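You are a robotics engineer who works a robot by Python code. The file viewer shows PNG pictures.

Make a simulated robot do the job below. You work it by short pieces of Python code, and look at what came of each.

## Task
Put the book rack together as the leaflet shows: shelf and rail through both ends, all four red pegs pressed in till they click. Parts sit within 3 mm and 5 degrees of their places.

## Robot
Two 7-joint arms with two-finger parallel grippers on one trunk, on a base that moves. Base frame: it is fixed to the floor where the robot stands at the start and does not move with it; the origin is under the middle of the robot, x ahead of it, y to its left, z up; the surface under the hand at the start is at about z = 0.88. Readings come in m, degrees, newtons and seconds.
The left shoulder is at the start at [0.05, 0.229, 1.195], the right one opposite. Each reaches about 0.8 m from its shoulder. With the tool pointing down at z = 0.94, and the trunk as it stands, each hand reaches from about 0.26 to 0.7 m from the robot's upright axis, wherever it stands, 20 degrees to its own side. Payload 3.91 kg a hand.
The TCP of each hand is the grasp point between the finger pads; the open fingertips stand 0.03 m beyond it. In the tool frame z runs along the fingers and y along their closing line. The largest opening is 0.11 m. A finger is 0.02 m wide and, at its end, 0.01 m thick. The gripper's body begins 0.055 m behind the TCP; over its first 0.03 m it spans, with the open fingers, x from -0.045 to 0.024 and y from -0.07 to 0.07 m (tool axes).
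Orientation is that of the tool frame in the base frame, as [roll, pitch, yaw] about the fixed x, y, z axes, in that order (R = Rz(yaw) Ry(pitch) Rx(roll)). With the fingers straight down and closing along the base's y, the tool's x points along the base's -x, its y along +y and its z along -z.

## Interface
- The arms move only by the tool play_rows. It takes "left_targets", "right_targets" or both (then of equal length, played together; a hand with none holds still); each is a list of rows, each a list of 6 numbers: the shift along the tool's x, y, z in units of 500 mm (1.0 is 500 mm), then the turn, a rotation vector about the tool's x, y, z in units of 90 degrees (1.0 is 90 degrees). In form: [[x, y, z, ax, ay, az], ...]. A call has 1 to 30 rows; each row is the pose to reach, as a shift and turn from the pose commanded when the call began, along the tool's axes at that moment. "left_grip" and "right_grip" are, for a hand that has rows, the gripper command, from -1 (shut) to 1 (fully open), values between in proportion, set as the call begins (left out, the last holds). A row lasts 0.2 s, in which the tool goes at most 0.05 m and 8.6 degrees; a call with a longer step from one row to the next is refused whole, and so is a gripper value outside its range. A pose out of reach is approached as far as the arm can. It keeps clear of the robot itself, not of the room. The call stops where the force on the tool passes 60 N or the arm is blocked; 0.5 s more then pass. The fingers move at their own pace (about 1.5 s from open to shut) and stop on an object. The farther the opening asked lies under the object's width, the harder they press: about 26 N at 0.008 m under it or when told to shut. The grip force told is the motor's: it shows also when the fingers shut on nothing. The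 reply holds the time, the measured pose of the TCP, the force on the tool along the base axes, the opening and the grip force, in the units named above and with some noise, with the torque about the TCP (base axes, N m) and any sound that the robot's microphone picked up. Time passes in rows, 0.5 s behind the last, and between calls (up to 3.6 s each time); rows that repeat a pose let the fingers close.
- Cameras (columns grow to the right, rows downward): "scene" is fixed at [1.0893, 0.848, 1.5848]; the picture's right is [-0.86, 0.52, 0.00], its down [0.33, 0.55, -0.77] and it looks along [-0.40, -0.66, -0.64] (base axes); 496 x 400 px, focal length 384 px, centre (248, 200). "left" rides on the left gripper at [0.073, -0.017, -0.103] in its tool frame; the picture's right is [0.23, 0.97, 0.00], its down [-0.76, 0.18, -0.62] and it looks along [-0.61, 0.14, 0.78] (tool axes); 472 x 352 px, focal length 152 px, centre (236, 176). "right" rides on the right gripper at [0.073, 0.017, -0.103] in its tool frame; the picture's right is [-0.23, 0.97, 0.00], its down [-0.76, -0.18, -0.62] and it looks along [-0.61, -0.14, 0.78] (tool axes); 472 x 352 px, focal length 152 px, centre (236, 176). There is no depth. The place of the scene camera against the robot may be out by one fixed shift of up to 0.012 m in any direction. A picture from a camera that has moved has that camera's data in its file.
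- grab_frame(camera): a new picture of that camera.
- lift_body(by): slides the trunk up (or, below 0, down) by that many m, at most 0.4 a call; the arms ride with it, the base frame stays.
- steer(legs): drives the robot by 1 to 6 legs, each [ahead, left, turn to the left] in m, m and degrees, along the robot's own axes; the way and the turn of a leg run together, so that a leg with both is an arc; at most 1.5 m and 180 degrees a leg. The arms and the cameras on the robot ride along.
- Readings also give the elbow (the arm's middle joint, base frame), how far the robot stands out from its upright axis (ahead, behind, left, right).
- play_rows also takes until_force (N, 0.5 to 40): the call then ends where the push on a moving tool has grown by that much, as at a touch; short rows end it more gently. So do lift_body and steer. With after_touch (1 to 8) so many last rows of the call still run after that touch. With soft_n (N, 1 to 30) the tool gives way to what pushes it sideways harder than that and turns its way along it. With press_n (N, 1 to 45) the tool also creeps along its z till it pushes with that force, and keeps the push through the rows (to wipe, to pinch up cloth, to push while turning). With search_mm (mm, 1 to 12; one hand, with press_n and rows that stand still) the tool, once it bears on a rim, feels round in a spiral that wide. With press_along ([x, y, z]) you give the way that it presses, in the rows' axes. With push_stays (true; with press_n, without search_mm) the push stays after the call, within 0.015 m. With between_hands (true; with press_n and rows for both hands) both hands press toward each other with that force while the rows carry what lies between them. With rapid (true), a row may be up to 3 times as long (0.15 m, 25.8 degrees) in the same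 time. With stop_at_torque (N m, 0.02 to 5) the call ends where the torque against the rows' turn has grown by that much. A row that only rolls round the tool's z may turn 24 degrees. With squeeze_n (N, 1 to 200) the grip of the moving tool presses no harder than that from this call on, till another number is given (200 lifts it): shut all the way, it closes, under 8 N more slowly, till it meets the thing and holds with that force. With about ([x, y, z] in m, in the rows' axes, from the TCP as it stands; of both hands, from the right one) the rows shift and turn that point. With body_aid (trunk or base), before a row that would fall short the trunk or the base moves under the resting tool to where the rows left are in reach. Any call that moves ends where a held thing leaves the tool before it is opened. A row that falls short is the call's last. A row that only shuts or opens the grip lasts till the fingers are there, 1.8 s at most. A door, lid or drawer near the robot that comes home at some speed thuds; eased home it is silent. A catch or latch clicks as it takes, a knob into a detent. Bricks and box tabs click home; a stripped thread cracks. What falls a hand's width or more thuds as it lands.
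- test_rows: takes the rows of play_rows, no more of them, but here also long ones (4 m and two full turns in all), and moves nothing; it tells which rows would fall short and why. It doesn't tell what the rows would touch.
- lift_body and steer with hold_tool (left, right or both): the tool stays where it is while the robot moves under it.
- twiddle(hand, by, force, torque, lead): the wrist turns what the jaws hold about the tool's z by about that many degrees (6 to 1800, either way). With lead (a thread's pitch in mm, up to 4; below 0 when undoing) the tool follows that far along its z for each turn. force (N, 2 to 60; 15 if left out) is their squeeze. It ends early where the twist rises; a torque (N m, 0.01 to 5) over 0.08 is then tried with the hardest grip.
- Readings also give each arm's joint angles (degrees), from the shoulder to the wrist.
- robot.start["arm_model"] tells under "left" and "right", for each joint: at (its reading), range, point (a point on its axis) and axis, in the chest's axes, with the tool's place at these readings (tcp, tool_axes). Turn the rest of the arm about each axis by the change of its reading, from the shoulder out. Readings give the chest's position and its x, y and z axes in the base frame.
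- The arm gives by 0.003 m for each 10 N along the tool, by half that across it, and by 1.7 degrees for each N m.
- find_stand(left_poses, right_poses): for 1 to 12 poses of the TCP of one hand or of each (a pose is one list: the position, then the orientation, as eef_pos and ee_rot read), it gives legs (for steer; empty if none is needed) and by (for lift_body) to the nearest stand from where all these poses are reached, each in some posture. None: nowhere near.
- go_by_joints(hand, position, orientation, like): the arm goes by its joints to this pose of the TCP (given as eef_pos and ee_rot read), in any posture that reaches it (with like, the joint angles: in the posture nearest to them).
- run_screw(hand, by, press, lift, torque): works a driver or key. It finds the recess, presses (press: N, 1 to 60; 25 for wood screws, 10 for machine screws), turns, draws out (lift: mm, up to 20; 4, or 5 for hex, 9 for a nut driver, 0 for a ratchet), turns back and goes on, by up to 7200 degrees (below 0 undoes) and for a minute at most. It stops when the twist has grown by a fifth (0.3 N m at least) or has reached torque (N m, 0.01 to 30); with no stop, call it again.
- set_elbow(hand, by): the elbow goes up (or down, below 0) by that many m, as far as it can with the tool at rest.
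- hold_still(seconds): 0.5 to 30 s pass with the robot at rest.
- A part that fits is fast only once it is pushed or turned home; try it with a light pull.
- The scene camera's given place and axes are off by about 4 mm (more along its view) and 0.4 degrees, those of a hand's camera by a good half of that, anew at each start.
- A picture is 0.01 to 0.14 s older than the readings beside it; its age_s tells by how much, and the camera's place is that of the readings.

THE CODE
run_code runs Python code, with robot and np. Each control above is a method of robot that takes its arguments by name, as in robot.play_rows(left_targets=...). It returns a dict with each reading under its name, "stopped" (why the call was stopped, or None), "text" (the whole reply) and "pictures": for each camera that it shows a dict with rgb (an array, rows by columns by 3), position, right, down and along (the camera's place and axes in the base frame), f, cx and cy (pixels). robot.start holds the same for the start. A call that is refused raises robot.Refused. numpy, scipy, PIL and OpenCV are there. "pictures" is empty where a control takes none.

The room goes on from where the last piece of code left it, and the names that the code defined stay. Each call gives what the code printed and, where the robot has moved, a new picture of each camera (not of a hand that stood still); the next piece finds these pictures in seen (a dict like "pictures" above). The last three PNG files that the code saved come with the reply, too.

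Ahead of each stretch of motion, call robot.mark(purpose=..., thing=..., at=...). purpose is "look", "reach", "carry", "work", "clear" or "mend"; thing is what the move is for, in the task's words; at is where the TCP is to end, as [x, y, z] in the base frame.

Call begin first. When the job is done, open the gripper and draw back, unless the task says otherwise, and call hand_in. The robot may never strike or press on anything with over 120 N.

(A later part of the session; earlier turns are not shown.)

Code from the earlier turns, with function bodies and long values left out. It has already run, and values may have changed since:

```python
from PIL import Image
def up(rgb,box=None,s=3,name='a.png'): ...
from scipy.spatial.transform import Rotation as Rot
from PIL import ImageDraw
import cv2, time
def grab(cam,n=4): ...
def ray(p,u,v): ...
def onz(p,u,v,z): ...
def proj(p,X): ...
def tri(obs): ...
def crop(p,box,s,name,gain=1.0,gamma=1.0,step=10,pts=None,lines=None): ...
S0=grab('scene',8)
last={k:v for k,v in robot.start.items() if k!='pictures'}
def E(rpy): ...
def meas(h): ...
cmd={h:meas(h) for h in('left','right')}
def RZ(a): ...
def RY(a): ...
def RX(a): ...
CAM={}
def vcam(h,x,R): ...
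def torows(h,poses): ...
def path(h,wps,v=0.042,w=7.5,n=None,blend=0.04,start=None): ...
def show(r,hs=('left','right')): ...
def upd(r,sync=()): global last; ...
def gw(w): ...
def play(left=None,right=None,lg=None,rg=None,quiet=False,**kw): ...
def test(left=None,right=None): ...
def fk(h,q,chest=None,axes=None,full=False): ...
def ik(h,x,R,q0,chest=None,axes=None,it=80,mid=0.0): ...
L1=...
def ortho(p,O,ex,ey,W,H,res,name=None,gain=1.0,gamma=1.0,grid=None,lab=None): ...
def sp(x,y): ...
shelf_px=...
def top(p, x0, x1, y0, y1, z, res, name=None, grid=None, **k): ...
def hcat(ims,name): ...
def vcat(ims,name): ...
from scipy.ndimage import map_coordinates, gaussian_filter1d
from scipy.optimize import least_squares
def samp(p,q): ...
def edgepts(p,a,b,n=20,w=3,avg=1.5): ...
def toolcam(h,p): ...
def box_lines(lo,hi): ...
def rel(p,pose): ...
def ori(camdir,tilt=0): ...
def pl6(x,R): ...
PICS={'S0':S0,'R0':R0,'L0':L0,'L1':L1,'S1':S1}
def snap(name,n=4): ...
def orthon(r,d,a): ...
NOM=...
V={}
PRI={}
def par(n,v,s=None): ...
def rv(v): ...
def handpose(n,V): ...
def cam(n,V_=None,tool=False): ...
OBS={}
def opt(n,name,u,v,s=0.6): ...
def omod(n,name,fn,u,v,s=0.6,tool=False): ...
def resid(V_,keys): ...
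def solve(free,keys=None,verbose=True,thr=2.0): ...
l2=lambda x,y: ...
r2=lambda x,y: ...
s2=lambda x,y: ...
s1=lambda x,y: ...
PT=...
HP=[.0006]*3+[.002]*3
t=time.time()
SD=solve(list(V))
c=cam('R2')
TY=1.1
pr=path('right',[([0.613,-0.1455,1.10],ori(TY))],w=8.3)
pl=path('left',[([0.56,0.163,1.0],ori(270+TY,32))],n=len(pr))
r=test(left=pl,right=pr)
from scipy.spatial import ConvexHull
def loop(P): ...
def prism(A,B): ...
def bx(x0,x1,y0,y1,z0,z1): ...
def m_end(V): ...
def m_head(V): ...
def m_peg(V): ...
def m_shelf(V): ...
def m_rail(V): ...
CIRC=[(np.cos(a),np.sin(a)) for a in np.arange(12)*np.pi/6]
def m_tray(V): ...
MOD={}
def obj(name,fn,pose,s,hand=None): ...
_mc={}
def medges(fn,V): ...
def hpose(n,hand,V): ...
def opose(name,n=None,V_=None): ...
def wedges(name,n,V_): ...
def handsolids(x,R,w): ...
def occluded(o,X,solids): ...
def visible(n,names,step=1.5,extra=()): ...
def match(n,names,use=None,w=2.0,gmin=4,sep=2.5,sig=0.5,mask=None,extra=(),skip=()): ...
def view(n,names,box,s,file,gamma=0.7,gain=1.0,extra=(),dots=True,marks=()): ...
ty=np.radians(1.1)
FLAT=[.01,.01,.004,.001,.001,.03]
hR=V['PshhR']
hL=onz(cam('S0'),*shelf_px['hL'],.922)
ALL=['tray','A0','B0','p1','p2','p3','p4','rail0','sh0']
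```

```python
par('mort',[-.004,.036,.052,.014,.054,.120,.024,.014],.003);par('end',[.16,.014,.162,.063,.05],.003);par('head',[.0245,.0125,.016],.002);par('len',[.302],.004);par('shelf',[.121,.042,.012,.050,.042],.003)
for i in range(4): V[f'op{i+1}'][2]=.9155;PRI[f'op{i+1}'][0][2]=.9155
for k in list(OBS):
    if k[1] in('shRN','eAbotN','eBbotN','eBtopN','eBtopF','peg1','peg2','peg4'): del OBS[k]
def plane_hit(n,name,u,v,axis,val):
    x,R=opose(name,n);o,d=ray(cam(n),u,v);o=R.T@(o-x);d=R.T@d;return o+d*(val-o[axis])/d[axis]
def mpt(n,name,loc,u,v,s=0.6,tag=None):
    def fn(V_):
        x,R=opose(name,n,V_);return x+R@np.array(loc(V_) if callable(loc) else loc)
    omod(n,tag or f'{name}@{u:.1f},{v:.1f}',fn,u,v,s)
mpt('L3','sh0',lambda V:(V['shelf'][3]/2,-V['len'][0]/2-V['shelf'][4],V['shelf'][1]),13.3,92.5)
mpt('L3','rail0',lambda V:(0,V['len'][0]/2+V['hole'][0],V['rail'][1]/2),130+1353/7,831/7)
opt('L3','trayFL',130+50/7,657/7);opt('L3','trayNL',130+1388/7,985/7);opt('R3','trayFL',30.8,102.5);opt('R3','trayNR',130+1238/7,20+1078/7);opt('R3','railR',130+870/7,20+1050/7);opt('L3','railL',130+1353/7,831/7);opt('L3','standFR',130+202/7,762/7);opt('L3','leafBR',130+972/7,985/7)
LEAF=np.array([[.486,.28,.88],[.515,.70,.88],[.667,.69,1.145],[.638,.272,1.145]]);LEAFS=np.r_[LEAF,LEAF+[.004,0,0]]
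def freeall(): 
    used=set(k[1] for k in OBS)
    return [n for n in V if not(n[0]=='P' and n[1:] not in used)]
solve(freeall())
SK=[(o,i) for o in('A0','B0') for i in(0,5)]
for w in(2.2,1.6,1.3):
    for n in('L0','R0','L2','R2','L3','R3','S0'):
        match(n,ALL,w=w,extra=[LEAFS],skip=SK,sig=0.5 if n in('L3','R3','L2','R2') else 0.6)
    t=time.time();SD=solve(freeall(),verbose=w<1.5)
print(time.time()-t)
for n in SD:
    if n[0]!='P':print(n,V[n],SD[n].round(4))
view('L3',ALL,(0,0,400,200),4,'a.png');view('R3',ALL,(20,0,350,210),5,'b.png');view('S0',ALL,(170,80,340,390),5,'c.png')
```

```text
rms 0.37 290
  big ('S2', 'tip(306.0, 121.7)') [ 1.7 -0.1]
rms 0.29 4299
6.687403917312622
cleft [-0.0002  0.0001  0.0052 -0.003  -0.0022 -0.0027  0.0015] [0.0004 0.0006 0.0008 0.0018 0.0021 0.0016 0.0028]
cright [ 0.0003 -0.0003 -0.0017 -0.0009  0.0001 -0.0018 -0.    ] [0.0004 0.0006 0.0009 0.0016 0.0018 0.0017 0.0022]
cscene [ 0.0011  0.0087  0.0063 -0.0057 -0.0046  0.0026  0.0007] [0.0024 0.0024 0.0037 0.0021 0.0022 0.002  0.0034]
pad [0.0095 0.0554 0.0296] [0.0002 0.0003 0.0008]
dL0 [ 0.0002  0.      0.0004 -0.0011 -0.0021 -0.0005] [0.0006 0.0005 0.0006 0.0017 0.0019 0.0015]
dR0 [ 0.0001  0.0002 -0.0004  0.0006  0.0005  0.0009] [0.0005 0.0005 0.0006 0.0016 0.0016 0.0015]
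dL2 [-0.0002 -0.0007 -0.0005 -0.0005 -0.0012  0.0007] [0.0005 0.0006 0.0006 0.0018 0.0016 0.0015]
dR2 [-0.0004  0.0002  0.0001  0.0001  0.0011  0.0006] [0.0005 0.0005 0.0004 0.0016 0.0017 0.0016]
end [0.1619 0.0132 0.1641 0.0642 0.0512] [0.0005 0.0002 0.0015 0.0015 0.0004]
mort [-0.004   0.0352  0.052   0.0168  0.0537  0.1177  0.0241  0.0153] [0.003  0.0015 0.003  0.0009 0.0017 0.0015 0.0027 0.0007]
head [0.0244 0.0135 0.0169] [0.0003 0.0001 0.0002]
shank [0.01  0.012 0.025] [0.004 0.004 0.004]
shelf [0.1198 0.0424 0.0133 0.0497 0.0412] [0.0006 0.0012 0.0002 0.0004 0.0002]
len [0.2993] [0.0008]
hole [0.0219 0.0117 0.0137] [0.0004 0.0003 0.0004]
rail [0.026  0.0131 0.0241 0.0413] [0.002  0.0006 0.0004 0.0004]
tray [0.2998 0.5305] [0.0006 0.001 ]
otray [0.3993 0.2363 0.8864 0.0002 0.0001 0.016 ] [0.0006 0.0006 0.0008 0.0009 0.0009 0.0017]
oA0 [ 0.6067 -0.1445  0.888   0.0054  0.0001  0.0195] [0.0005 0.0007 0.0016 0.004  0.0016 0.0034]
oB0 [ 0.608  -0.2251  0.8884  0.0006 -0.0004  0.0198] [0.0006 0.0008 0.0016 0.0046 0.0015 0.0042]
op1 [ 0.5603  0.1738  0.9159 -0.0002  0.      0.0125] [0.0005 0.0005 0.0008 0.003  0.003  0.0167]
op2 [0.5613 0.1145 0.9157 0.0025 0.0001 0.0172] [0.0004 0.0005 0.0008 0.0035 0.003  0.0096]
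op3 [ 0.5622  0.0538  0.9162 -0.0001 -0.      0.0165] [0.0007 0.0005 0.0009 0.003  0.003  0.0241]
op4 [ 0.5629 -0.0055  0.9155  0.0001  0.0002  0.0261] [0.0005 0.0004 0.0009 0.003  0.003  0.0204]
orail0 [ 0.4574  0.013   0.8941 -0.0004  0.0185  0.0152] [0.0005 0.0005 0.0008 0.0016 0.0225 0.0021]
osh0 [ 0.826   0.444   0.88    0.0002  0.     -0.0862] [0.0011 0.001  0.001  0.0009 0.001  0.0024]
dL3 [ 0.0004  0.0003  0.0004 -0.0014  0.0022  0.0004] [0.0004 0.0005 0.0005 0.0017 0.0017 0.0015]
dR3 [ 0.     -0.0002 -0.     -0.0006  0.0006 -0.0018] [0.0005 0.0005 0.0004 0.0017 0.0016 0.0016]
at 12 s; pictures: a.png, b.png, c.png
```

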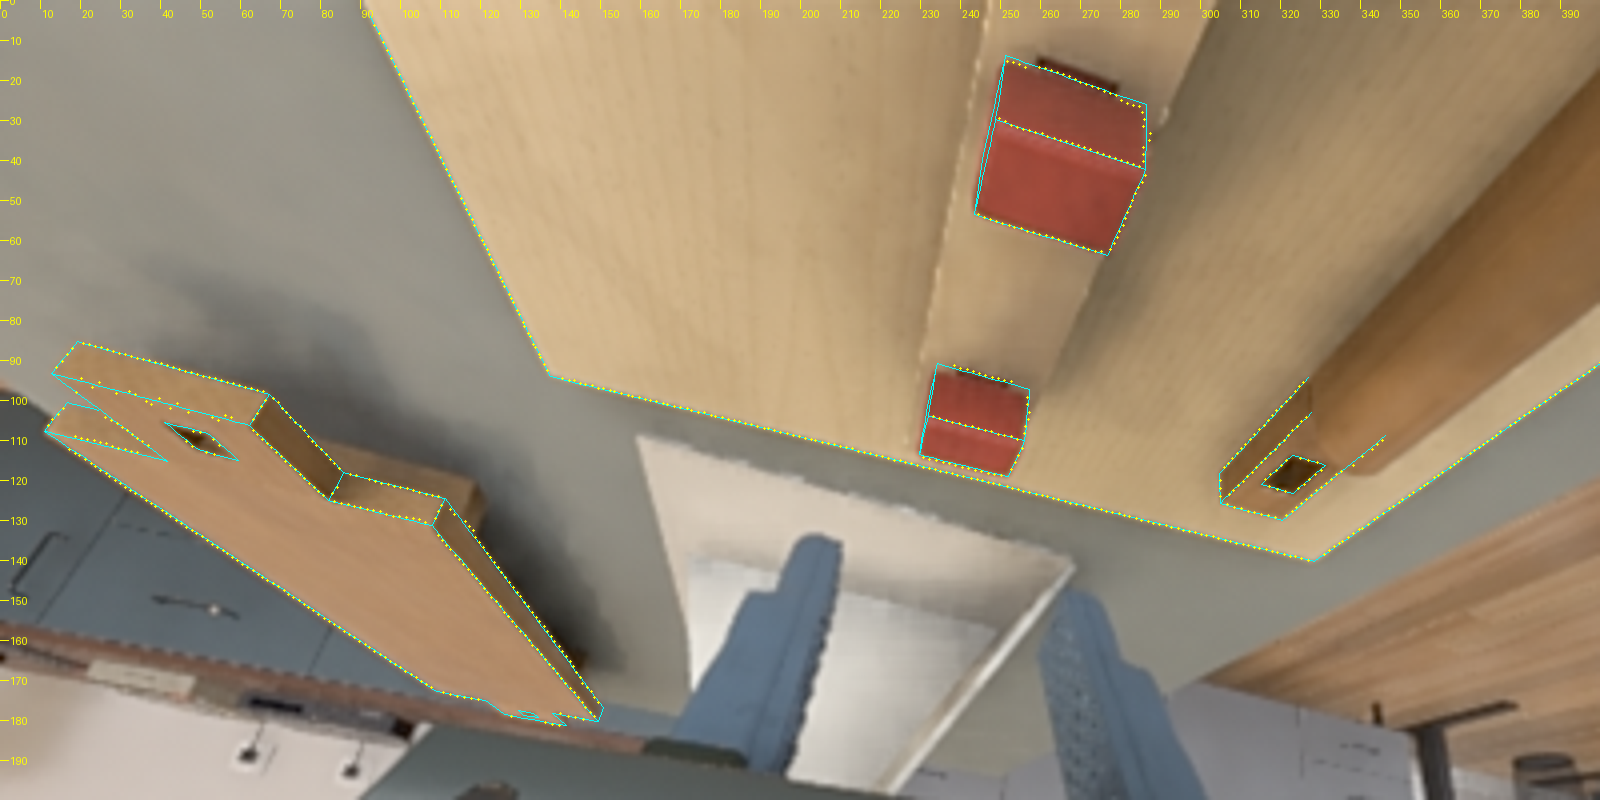

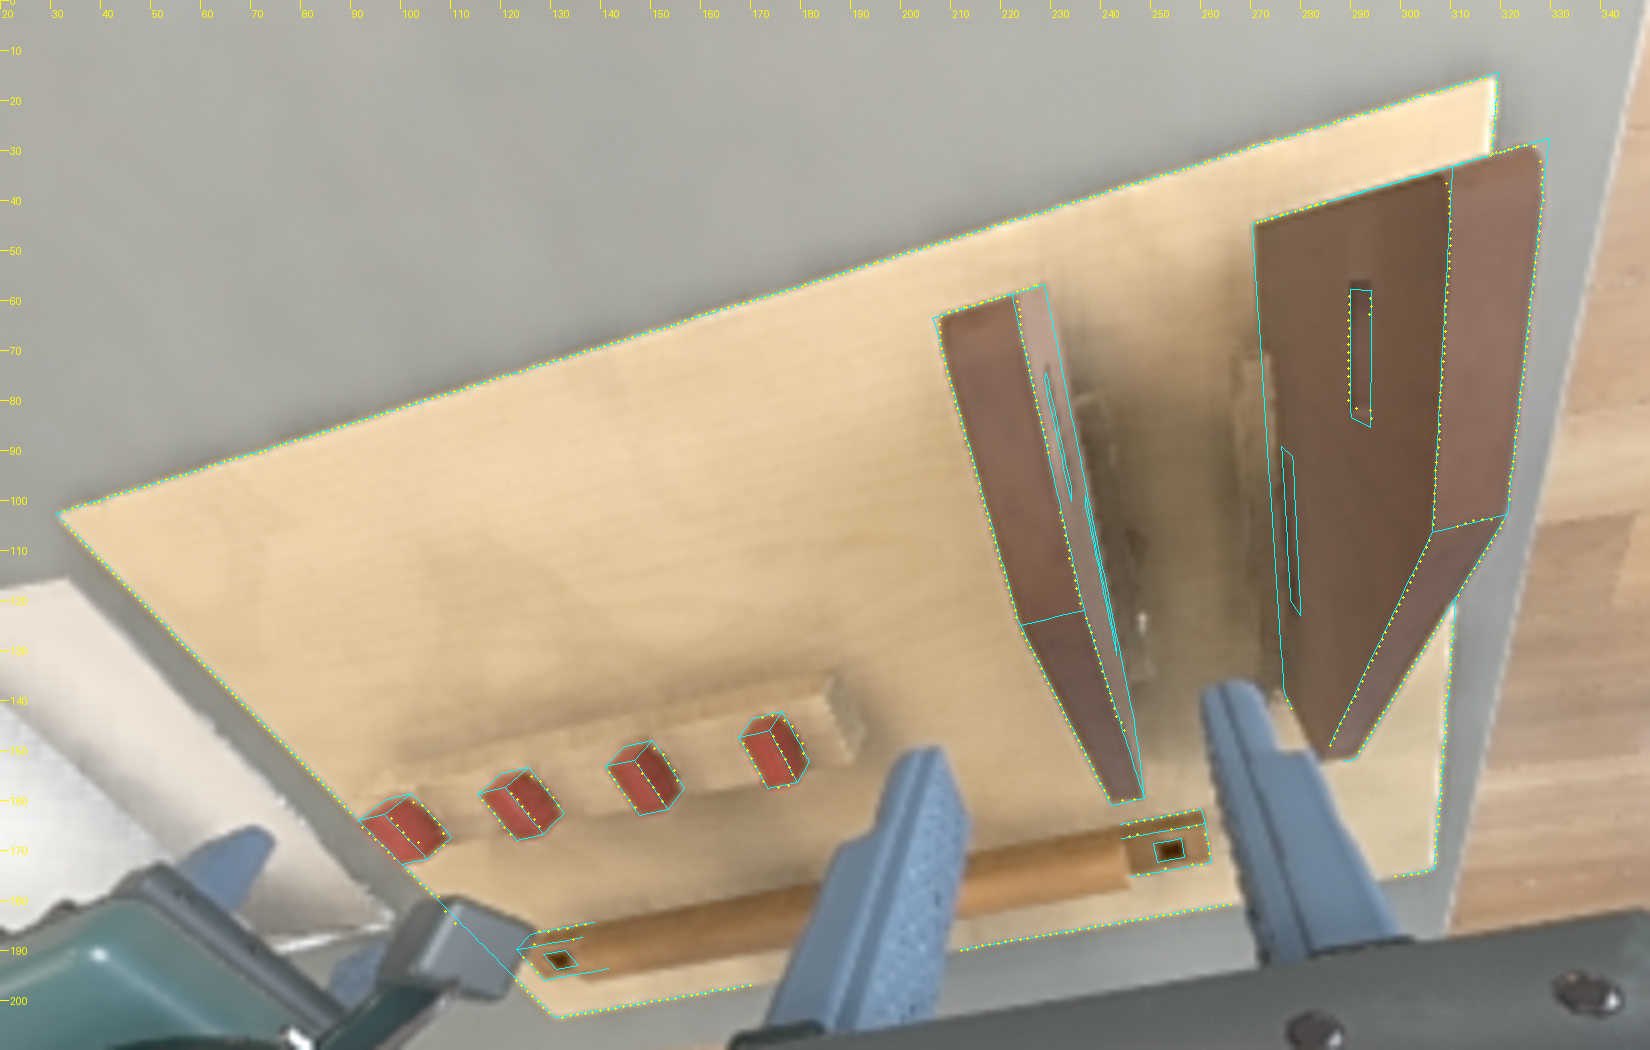

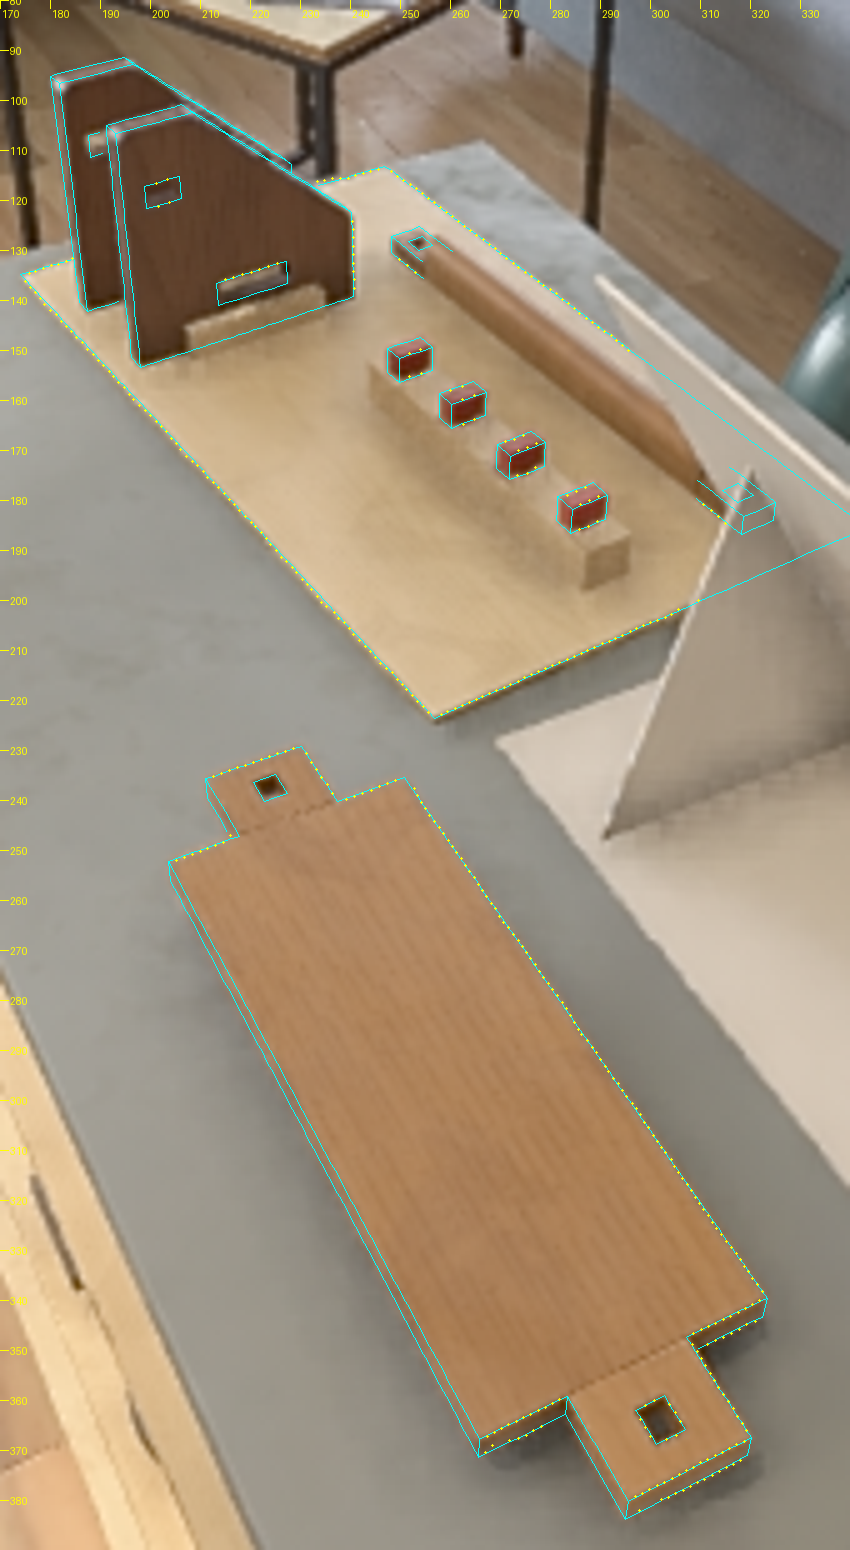

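```python
def yaw_of(name): 
    R=opose(name)[1];return np.degrees(np.arctan2(R[1,0],R[0,0]))
def dirv(a): return np.array([np.cos(np.radians(a)),np.sin(np.radians(a)),0])
Z=np.array([0,0,1.])
def pegpose(base,camdir,t,cu,cz):
    R=ori(camdir,t);return np.array(base)+cu*dirv(camdir)+cz*Z-R.apply([0,0,0.03]),R
gP=pegpose([.5603,.1742,.9160],271.0,45,0.001,0.009)
gA=(np.array([.611,-.1450,1.005]),ori(1.05))
print(gP[0]);test(left=path('left',[gP]),right=path('right',[gA],n=len(path('left',[gP]))))
sx,sR=opose('sh0');sy=yaw_of('sh0');print(sx,sy)
hole=sx+sR@[0,.1716,.042];endp=sx+sR@[.008,.1565,.118]
for bx_,by_,hd in[(.7,1.08,-45),(.7,1.1,-60),(.8,1.1,-60),(.8,1.1,-75),(.75,1.1,-75),(.85,1.1,-90)]:
    ch=[bx_,by_,1.195];ax=RZ(hd).as_matrix().T;print(bx_,by_,hd)
    pp=pegpose(hole,90+sy,45,.001,.009)
    for off in(0,0.1):
        q,e=ik('left',pp[0]+off*sR[:,1]+0.4*off*Z,pp[1],[90,50,-90,110,-60,80,-120],ch,ax,mid=2);print('  L',q.round(),round(e,4),fk('left',q,ch,ax,True)[2][3].round(2))
    q,e=ik('right',endp,ori(sy),last['right_joint angles'],ch,ax);print('  R',q.round(),round(e,4),fk('right',q,ch,ax,True)[2][3].round(2))
```

```text
[0.5607 0.152  0.9462]
every row is in reach
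[0.826 0.444 0.88 ] -4.938164348151261
0.7 1.08 -45
  L [  86.   -6. -106.   92. -139.   51. -109.] 0.0 [1.08 0.95 1.17]
  L [  91.    6. -104.  119. -142.   62. -100.] 0.0 [1.13 1.   1.2 ]
  R [ 122.   44. -134.  107.  -73.   66.   10.] 0.0 [0.57 0.59 1.31]
0.7 1.1 -60
  L [  86.    9. -106.  101. -143.   57. -102.] 0.0 [1.1  0.92 1.17]
  L [  91.   19. -105.  126. -144.   69.  -93.] 0.0 [1.14 0.95 1.19]
  R [ 113.   23. -125.   87.  -66.   67.   -2.] 0.0001 [0.57 0.65 1.3 ]
0.8 1.1 -60
  L [  89.   -9. -109.   93. -140.   61.  -92.] 0.0 [1.12 0.88 1.18]
  L [  98.   -3. -108.  118. -139.   73.  -78.] 0.0 [1.14 0.89 1.23]
  R [ 119.   40. -130.  104.  -72.   66.   -3.] 0.0 [0.58 0.66 1.3 ]
0.8 1.1 -75
  L [  90.    7. -110.  106. -144.   69.  -83.] 0.0 [1.13 0.82 1.19]
  L [ 100.    8. -112.  128. -140.   81.  -68.] 0.0 [1.14 0.82 1.24]
  R [ 111.   19. -122.   87.  -67.   68.  -12.] 0.0 [0.58 0.7  1.29]
0.75 1.1 -75
  L [  88.   17. -108.  111. -147.   68.  -88.] 0.0 [1.13 0.84 1.18]
  L [  95.   21. -110.  133. -145.   81.  -76.] 0.0 [1.15 0.85 1.21]
  R [ 109.   10. -120.   78.  -65.   69.  -12.] 0.0001 [0.58 0.7  1.29]
0.85 1.1 -90
  L [  93.   13. -114.  112. -142.   78.  -71.] 0.0 [1.13 0.74 1.2 ]
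  L [ 104.    7. -115.  131. -134.   88.  -53.] 0.0 [1.1  0.75 1.26]
  R [ 107.    6. -118.   76.  -66.   71.  -24.] 0.0 [0.6  0.75 1.28]
at 12 s; pictures: scene
```

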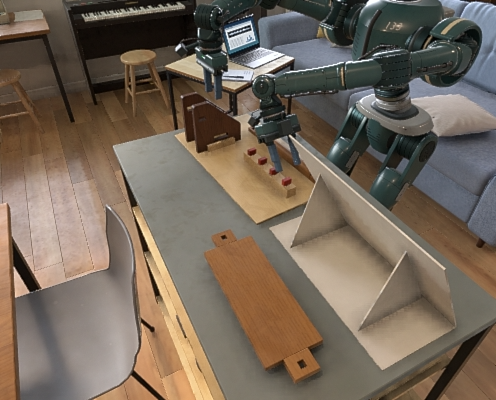

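```python
pr=path('right',[gA],v=0.03);pl=path('left',[gP],n=len(pr))
robot.mark(purpose='reach',thing='first end and a red peg',at=gA[0].tolist())
play(left=pl,right=pr)
snap('L4');snap('R4');snap('S4')
for n in('L4','R4'):par('d'+n,np.zeros(6),HP)
view('L4',ALL,(130,0,340,210),6,'a.png');view('R4',ALL,(100,0,400,220),5,'b.png')
```

```text
t 13.8 stopped None
  left [0.5609, 0.1525, 0.9465] [-179.8, 45.2, -88.9] F [0.0, -0.3, -0.1] M [0.03, 0.0, 0.02] w 0.0502 g 0.0 q [90.6, -0.2, -119.7, 51.3, -98.8, 102.7, -39.0] el [0.3594, 0.2122, 1.1879]
  right [0.6115, -0.1442, 1.004] [-180.0, 0.0, 1.3] F [0.1, -0.1, 0.5] M [-0.04, 0.02, 0.0] w 0.0496 g 0.0 q [104.7, 11.7, -126.6, 50.9, -56.7, 75.0, 28.8] el [0.3477, -0.2748, 1.2617]
   left joints allow a turn about the tool's z of : [130.0, -210.0]
   right joints allow a turn about the tool's z of : [150.0, -200.0]
at 14 s; pictures: scene, right, left, a.png, b.png
```

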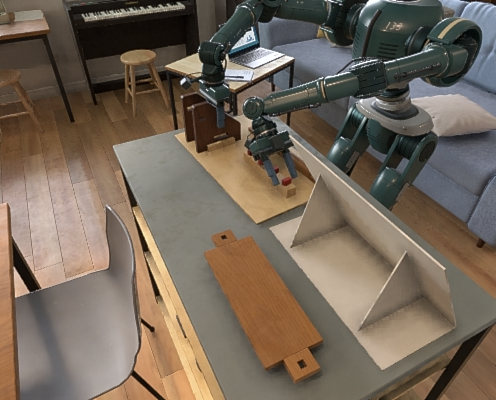

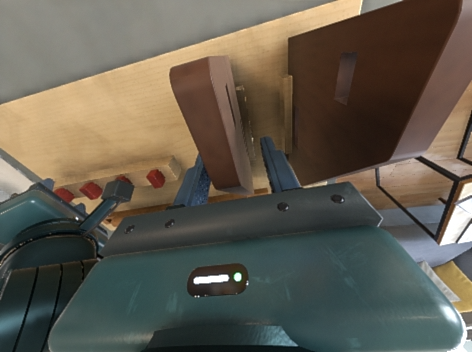

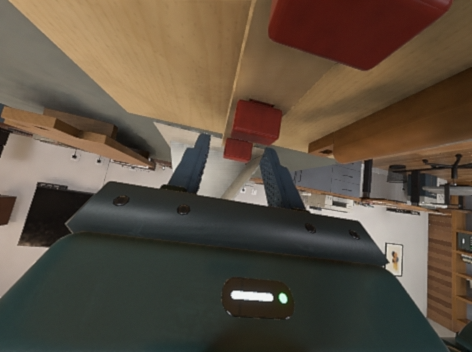

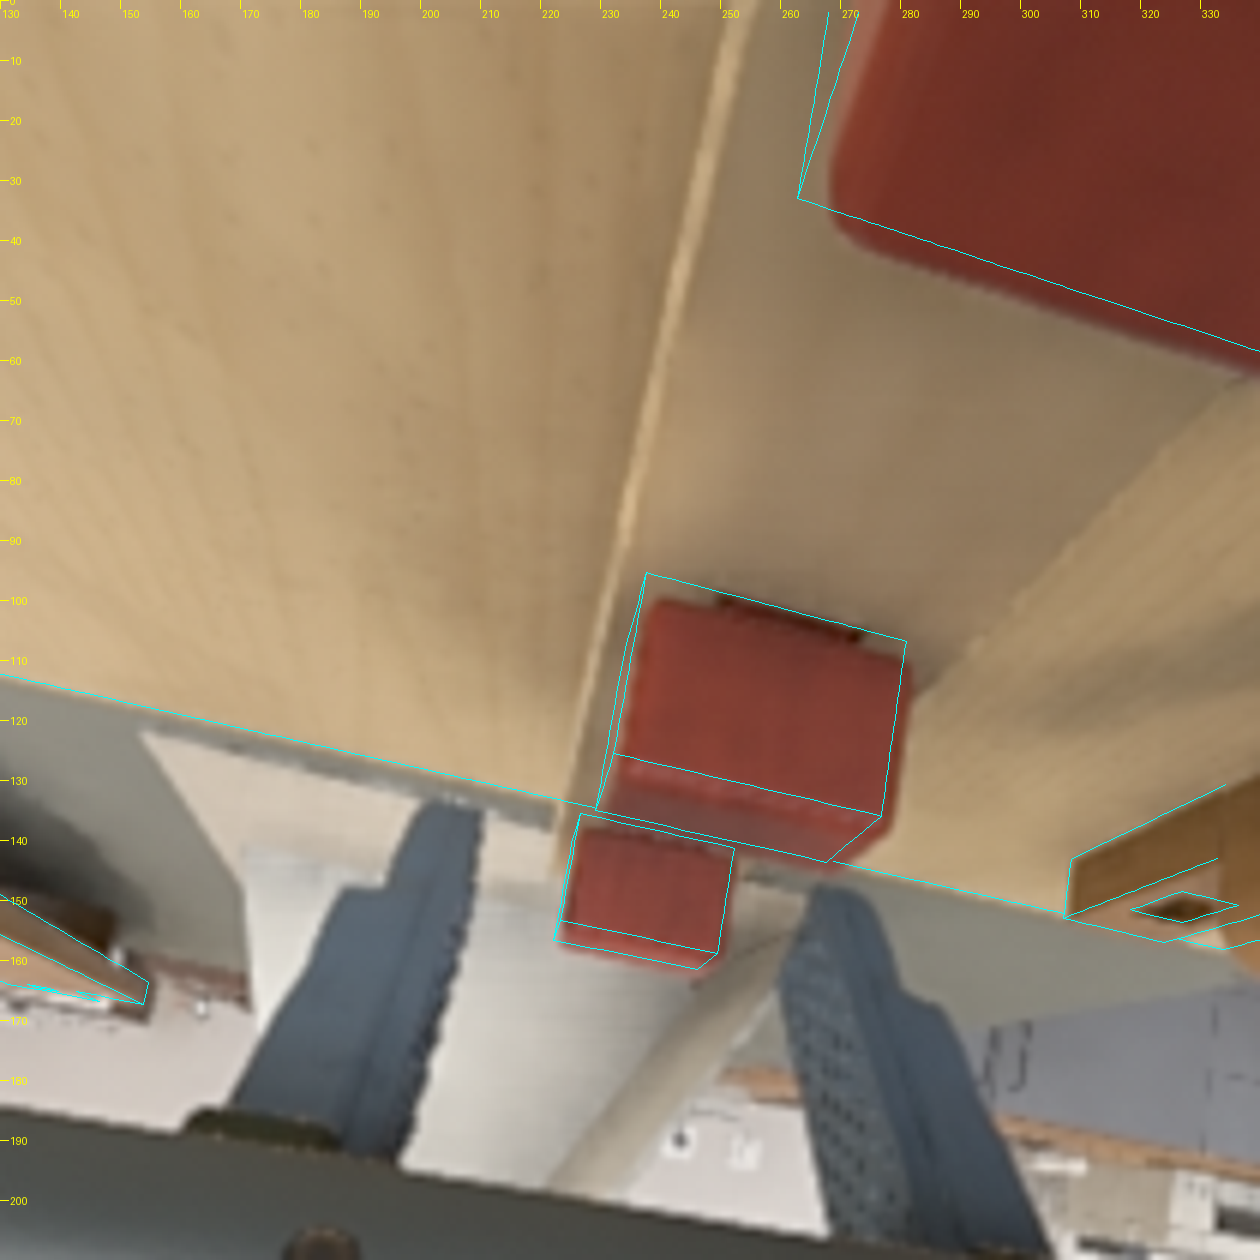

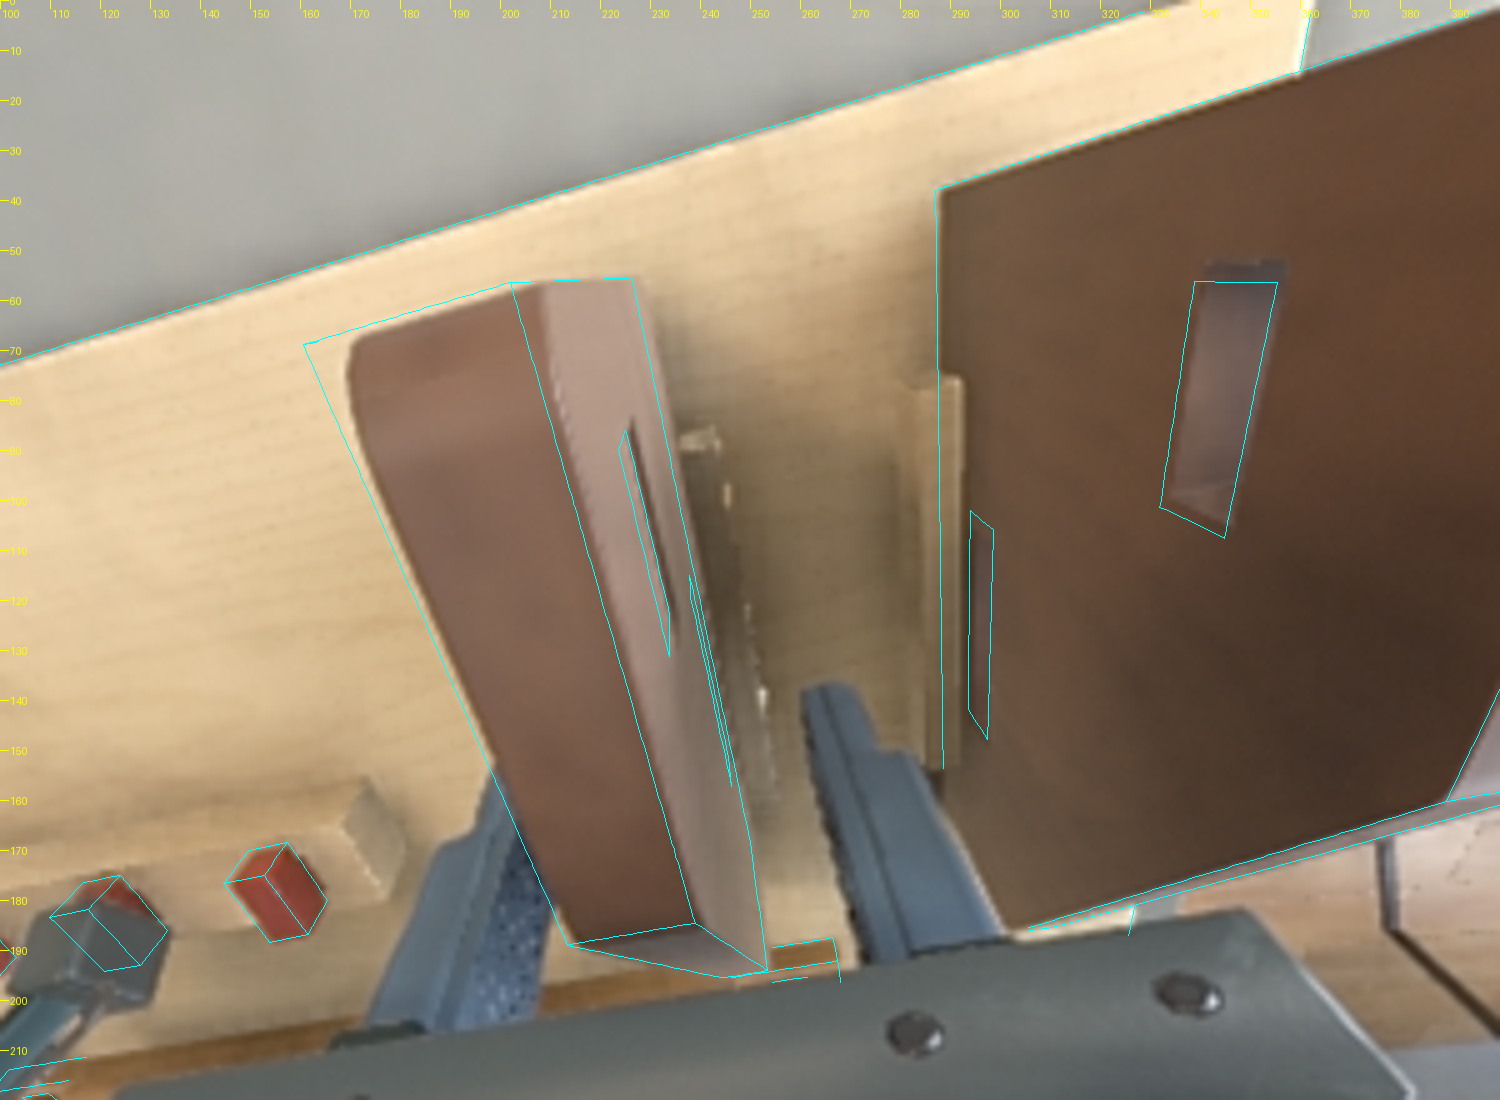

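```python
V['head'][:]=[.024,.0125,.016];PRI['head'][0][:]=V['head']
for i in range(4): V[f'op{i+1}'][2]=.9172
V['mort'][4]=.055;V['mort'][6]=.026
TOPE=[(o,i) for o in('A0','B0') for i in(0,5,12)]
for w in(3,2,1.5):
    match('L4',ALL,use=['tray','p1','p2','rail0','sh0'],w=w,skip=[('p1',4),('p2',4)])
    match('R4',ALL,use=['tray','A0','B0','p4'],w=w+1,skip=TOPE,mask=lambda u,v:not(u<215 and 55<v<92 and u>150) and not(u<135 and v>170),gmin=2.5,sig=0.7)
    match('L3',ALL,w=w,skip=[('p1',4),('p2',4)])
    SD=solve(freeall(),verbose=w<2)
for n in SD:
    if n[0]!='P':print(n,V[n],SD[n].round(4))
x,R=handpose('L4',V);px,pR=opose('p1');print('corners rel peg',[x+R@[s*.01,0,.03]-px for s in(1,-1)])
x,R=handpose('R4',V);px,pR=opose('A0');print('tcp in end',pR.T@(x-px),Rot.from_matrix(pR.T@R).as_euler('xyz',degrees=True))
view('L4',ALL,(180,80,340,190),8,'a.png');view('R4',ALL,(100,0,400,220),5,'b.png')
```

```text
rms 0.32 5614
  big ('L0', 'B0', 15) [0.8 0.9 1.1]
  big ('R2', 'B0', 15) [ 0.9  0.9  0.9  0.9  1.   1.  -0.6]
  big ('L4', 'sh0', 1) [ 1.4 -0.4 -0.4  1.2 -0.4]
  big ('R4', 'B0', 3) [-2.9  0.5  0.4]
cleft [-0.0004  0.0001  0.0047 -0.0043 -0.0012 -0.0011  0.0017] [0.0004 0.0005 0.0008 0.0016 0.0021 0.0014 0.0027]
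cright [ 0.0002 -0.0001 -0.0018 -0.0008  0.0001 -0.001  -0.0014] [0.0004 0.0005 0.0008 0.0015 0.0016 0.0015 0.002 ]
cscene [-0.0001  0.0092  0.0052 -0.0051 -0.0036  0.0022  0.0008] [0.0024 0.0023 0.0036 0.002  0.0021 0.0019 0.0034]
pad [0.0095 0.0555 0.0293] [0.0002 0.0003 0.0008]
dL0 [ 0.0001  0.      0.0005 -0.002  -0.0015 -0.0002] [0.0005 0.0005 0.0007 0.0019 0.0017 0.0015]
dR0 [ 0.0001  0.0002 -0.0007  0.0003  0.0008  0.0014] [0.0005 0.0005 0.0006 0.0016 0.0016 0.0015]
dL2 [-0.0001 -0.0008 -0.0004 -0.0006 -0.0012  0.0007] [0.0004 0.0006 0.0005 0.0017 0.0015 0.0014]
dR2 [-0.0007  0.     -0.      0.0007  0.0015  0.0007] [0.0006 0.0005 0.0004 0.0016 0.0018 0.0015]
end [0.1621 0.0133 0.164  0.0643 0.0518] [0.0004 0.0001 0.0015 0.0015 0.0002]
mort [-0.004   0.0346  0.052   0.0182  0.0554  0.1187  0.0244  0.0146] [0.003  0.0015 0.003  0.001  0.0003 0.0015 0.0002 0.0004]
head [0.0243 0.0134 0.0168] [0.0003 0.0002 0.0002]
shank [0.01  0.012 0.025] [0.004 0.004 0.004]
shelf [0.1199 0.0424 0.0134 0.0498 0.0413] [0.0005 0.0012 0.0002 0.0003 0.0002]
len [0.2994] [0.0008]
hole [0.0218 0.0117 0.0137] [0.0004 0.0003 0.0004]
rail [0.026  0.0134 0.0239 0.0411] [0.002  0.0003 0.0004 0.0004]
tray [0.2999 0.5311] [0.0005 0.0009]
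otray [ 0.3991  0.2368  0.8862 -0.0001 -0.0002  0.0151] [0.0006 0.0006 0.0007 0.0009 0.0009 0.0016]
oA0 [ 0.6065 -0.1447  0.8883  0.0045 -0.001   0.0194] [0.0005 0.0006 0.0015 0.0035 0.0016 0.003 ]
oB0 [ 0.6076 -0.2242  0.8885  0.008   0.0001  0.0197] [0.0005 0.0006 0.0015 0.0038 0.0014 0.0036]
op1 [ 0.5601  0.1736  0.9167 -0.0001 -0.      0.0117] [0.0004 0.0005 0.0007 0.003  0.003  0.0187]
op2 [0.561  0.1142 0.9165 0.0008 0.0002 0.0128] [0.0004 0.0005 0.0007 0.003  0.0029 0.0104]
op3 [ 0.5619  0.0538  0.9167 -0.0001 -0.      0.0157] [0.0007 0.0005 0.0008 0.003  0.003  0.0241]
op4 [ 0.5624 -0.0055  0.9154  0.0001  0.0002  0.0252] [0.0004 0.0004 0.0008 0.003  0.003  0.0185]
orail0 [0.4572 0.0129 0.8945 0.0001 0.0158 0.0144] [0.0004 0.0005 0.0007 0.0016 0.0154 0.002 ]
osh0 [ 0.8264  0.4442  0.88    0.0006 -0.     -0.087 ] [0.001  0.0009 0.001  0.001  0.0009 0.0023]
dL3 [-0.0001  0.0007  0.0003 -0.0018  0.0007 -0.0012] [0.0004 0.0005 0.0004 0.0016 0.0014 0.0014]
dR3 [-0.0002 -0.0003  0.0002 -0.0007  0.0008 -0.0017] [0.0004 0.0004 0.0004 0.0014 0.0015 0.0014]
dL4 [ 0.001  -0.0004 -0.0003  0.0007  0.0025  0.0024] [0.0004 0.0005 0.0004 0.0015 0.0015 0.0016]
dR4 [ 0.0001  0.0005  0.0002 -0.0004  0.0009 -0.0008] [0.0004 0.0004 0.0004 0.0014 0.0016 0.0014]
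corners rel peg [array([ 0.0016, -0.0072,  0.0012]), array([0.0013, 0.0069, 0.0154])]
tcp in end [0.0053 0.0014 0.1159] [179.719    0.116    0.1426]
at 14 s; pictures: a.png, b.png
```

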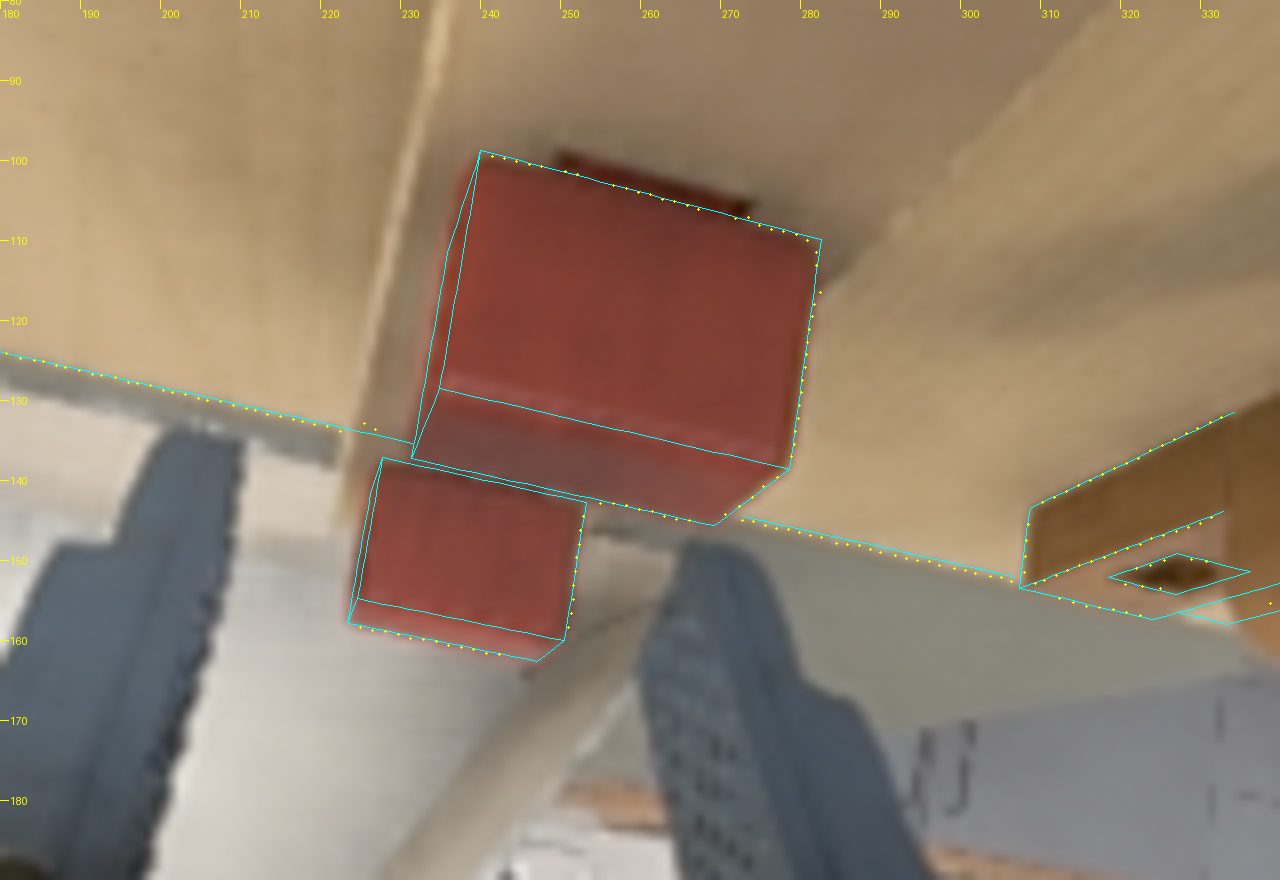

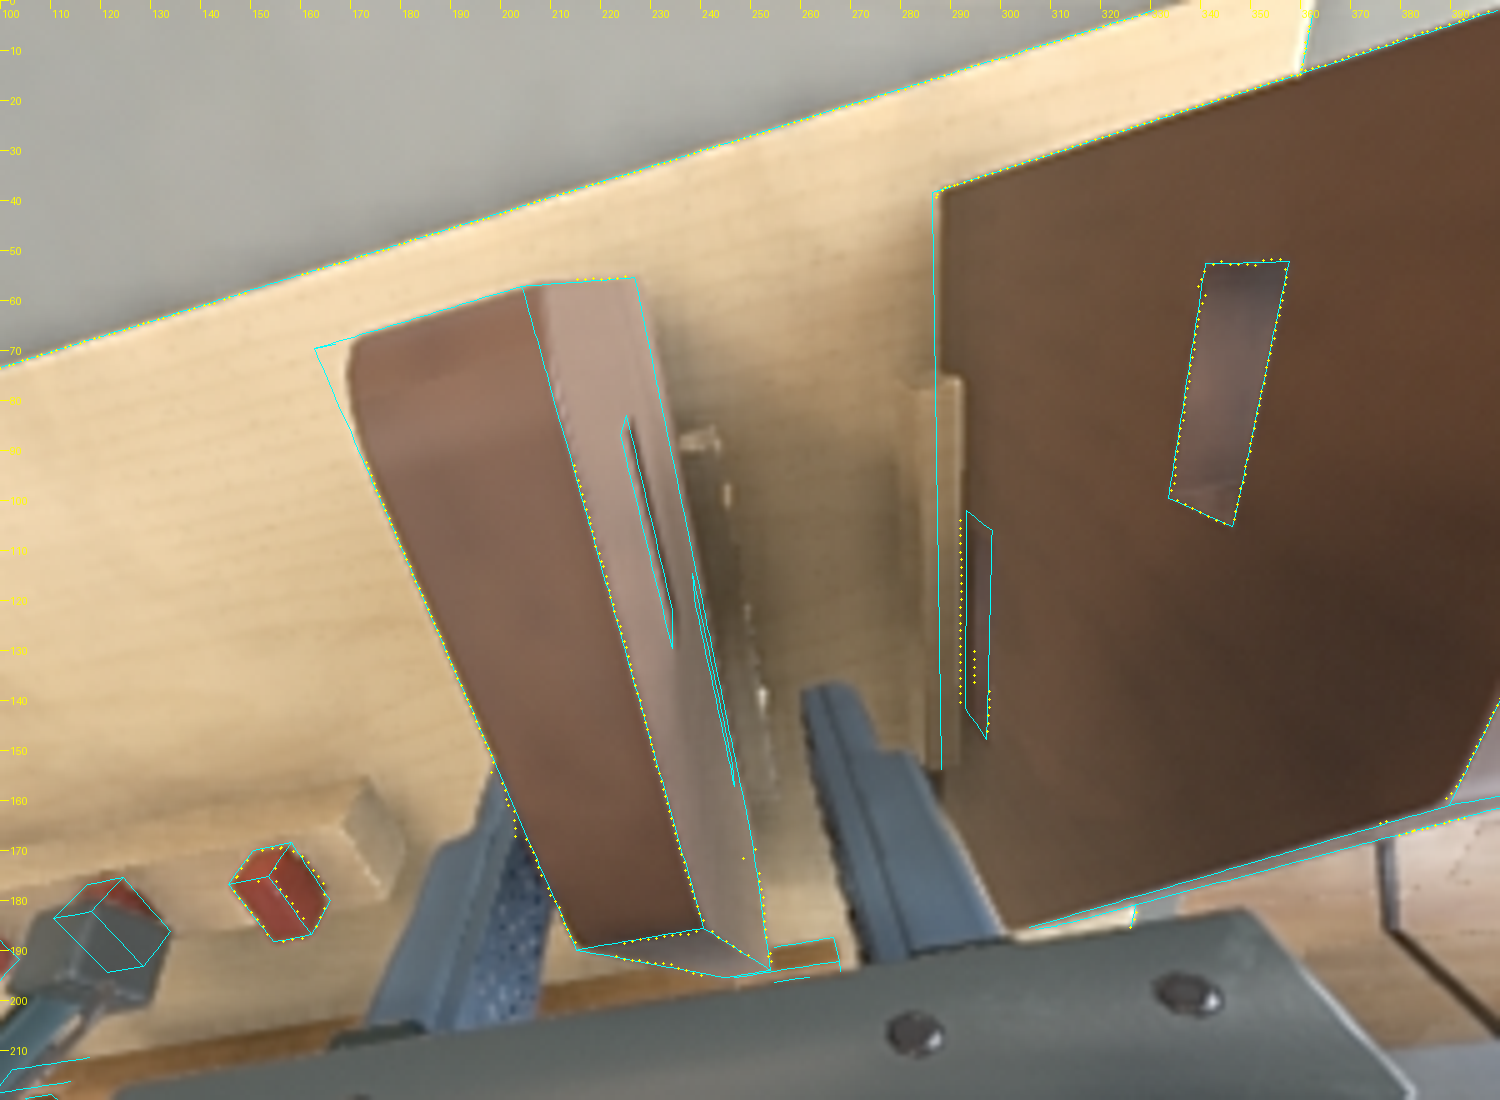

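```python
def sh(h,d,dR=None):
    x,R=cmd[h];return (x+np.array(d,float),R if dR is None else dR*R)
play(left=[sh('left',[-.0012,-.001,.0012])]*4,right=[sh('right',[0,-.001,0])]*4,lg=0,rg=0)
snap('L5');snap('R5')
for n in('L5','R5'):par('d'+n,np.zeros(6),HP)
view('L5',ALL,(180,80,340,210),6,'a.png');view('R5',ALL,(100,0,400,220),4,'b.png')
def leg(p0,p1):
    th=np.radians(p1[2]-p0[2]);D=RZ(-p0[2]-np.degrees(th)/2).apply([p1[0]-p0[0],p1[1]-p0[1],0])[:2]
    if abs(th)>1e-6:D=D*(th/2)/np.sin(th/2)
    return [float(D[0]),float(D[1]),float(np.degrees(th))]
def along_leg(p0,l,n=30):
    out=[]
    for s in np.linspace(0,1,n):
        th=np.radians(l[2])*s;k=1 if abs(th)<1e-6 else np.sin(th/2)/(th/2)
        D=RZ(p0[2]+np.degrees(th)/2).apply([l[0]*s*k,l[1]*s*k,0]);out.append((p0[0]+D[0],p0[1]+D[1],p0[2]+np.degrees(th)))
    return out
LEAFP=np.array([LEAF[0]+(LEAF[1]-LEAF[0])*a+(LEAF[3]-LEAF[0])*b for a in np.linspace(0,1,43) for b in np.linspace(0,1,31)])
from scipy.spatial import cKDTree
LT=cKDTree(LEAFP)
def edgecloud(fn): return np.concatenate([a+np.linspace(0,1,12)[:,None]*(b-a) for a,b in medges(fn,V)[0]])
for cp in([.40,-.10,1.15],[.40,-.06,1.15],[.38,-.05,1.15]):
    C=RZ(55).apply(edgecloud(m_end)-[.005,0,.116])+cp
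    l=leg((0,.92,0),(.77,1.1,-60))
    print(l,[round(LT.query(RZ(b[2]).apply(C)+[b[0],b[1],0])[0].min(),3) for b in along_leg((0,0,0),[0,.92,0],8)+along_leg((0,.92,0),l,16)])
```

```text
t 14.7 stopped None
  left [0.5599, 0.151, 0.9477] [-179.8, 45.2, -89.0] F [0.0, 0.7, 0.3] M [0.01, 0.02, 0.01] w 0.0249 g 26.2 q [90.9, 0.0, -119.6, 52.1, -98.7, 102.9, -38.6] el [0.3612, 0.2111, 1.1908]
  right [0.6115, -0.1457, 1.0035] [-179.9, 0.0, 1.3] F [0.1, -0.4, -0.5] M [-0.01, -0.01, -0.03] w 0.0138 g 25.4 q [104.7, 12.0, -126.6, 51.2, -56.7, 74.9, 28.7] el [0.3513, -0.278, 1.2627]
   left_mean force : [0.05, -0.26, 0.23]
   right_mean force : [-0.02, 0.61, -0.26]
   left joints allow a turn about the tool's z of : [130.0, -210.0]
   right joints allow a turn about the tool's z of : [150.0, -200.0]
[0.6040649756224802, 0.5664129999917697, -59.99999999999999] [np.float64(0.333), np.float64(0.215), np.float64(0.122), np.float64(0.113), np.float64(0.121), np.float64(0.129), np.float64(0.143), np.float64(0.208), np.float64(0.208), np.float64(0.19), np.float64(0.172), np.float64(0.155), np.float64(0.138), np.float64(0.122), np.float64(0.107), np.float64(0.095), np.float64(0.087), np.float64(0.083), np.float64(0.079), np.float64(0.08), np.float64(0.088), np.float64(0.101), np.float64(0.118), np.float64(0.139)]
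[0.6040649756224802, 0.5664129999917697, -59.99999999999999] [np.float64(0.296), np.float64(0.183), np.float64(0.11), np.float64(0.115), np.float64(0.123), np.float64(0.131), np.float64(0.161), np.float64(0.229), np.float64(0.229), np.float64(0.211), np.float64(0.193), np.float64(0.176), np.float64(0.16), np.float64(0.146), np.float64(0.134), np.float64(0.126), np.float64(0.122), np.float64(0.117), np.float64(0.115), np.float64(0.117), np.float64(0.125), np.float64(0.137), np.float64(0.154), np.float64(0.174)]
[0.6040649756224802, 0.5664129999917697, -59.99999999999999] [np.float64(0.294), np.float64(0.186), np.float64(0.126), np.float64(0.133), np.float64(0.141), np.float64(0.149), np.float64(0.181), np.float64(0.249), np.float64(0.249), np.float64(0.231), np.float64(0.213), np.float64(0.196), np.float64(0.18), np.float64(0.166), np.float64(0.154), np.float64(0.146), np.float64(0.14), np.float64(0.136), np.float64(0.132), np.float64(0.132), np.float64(0.137), np.float64(0.146), np.float64(0.16), np.float64(0.179)]
at 15 s; pictures: scene, right, left, a.png, b.png
```

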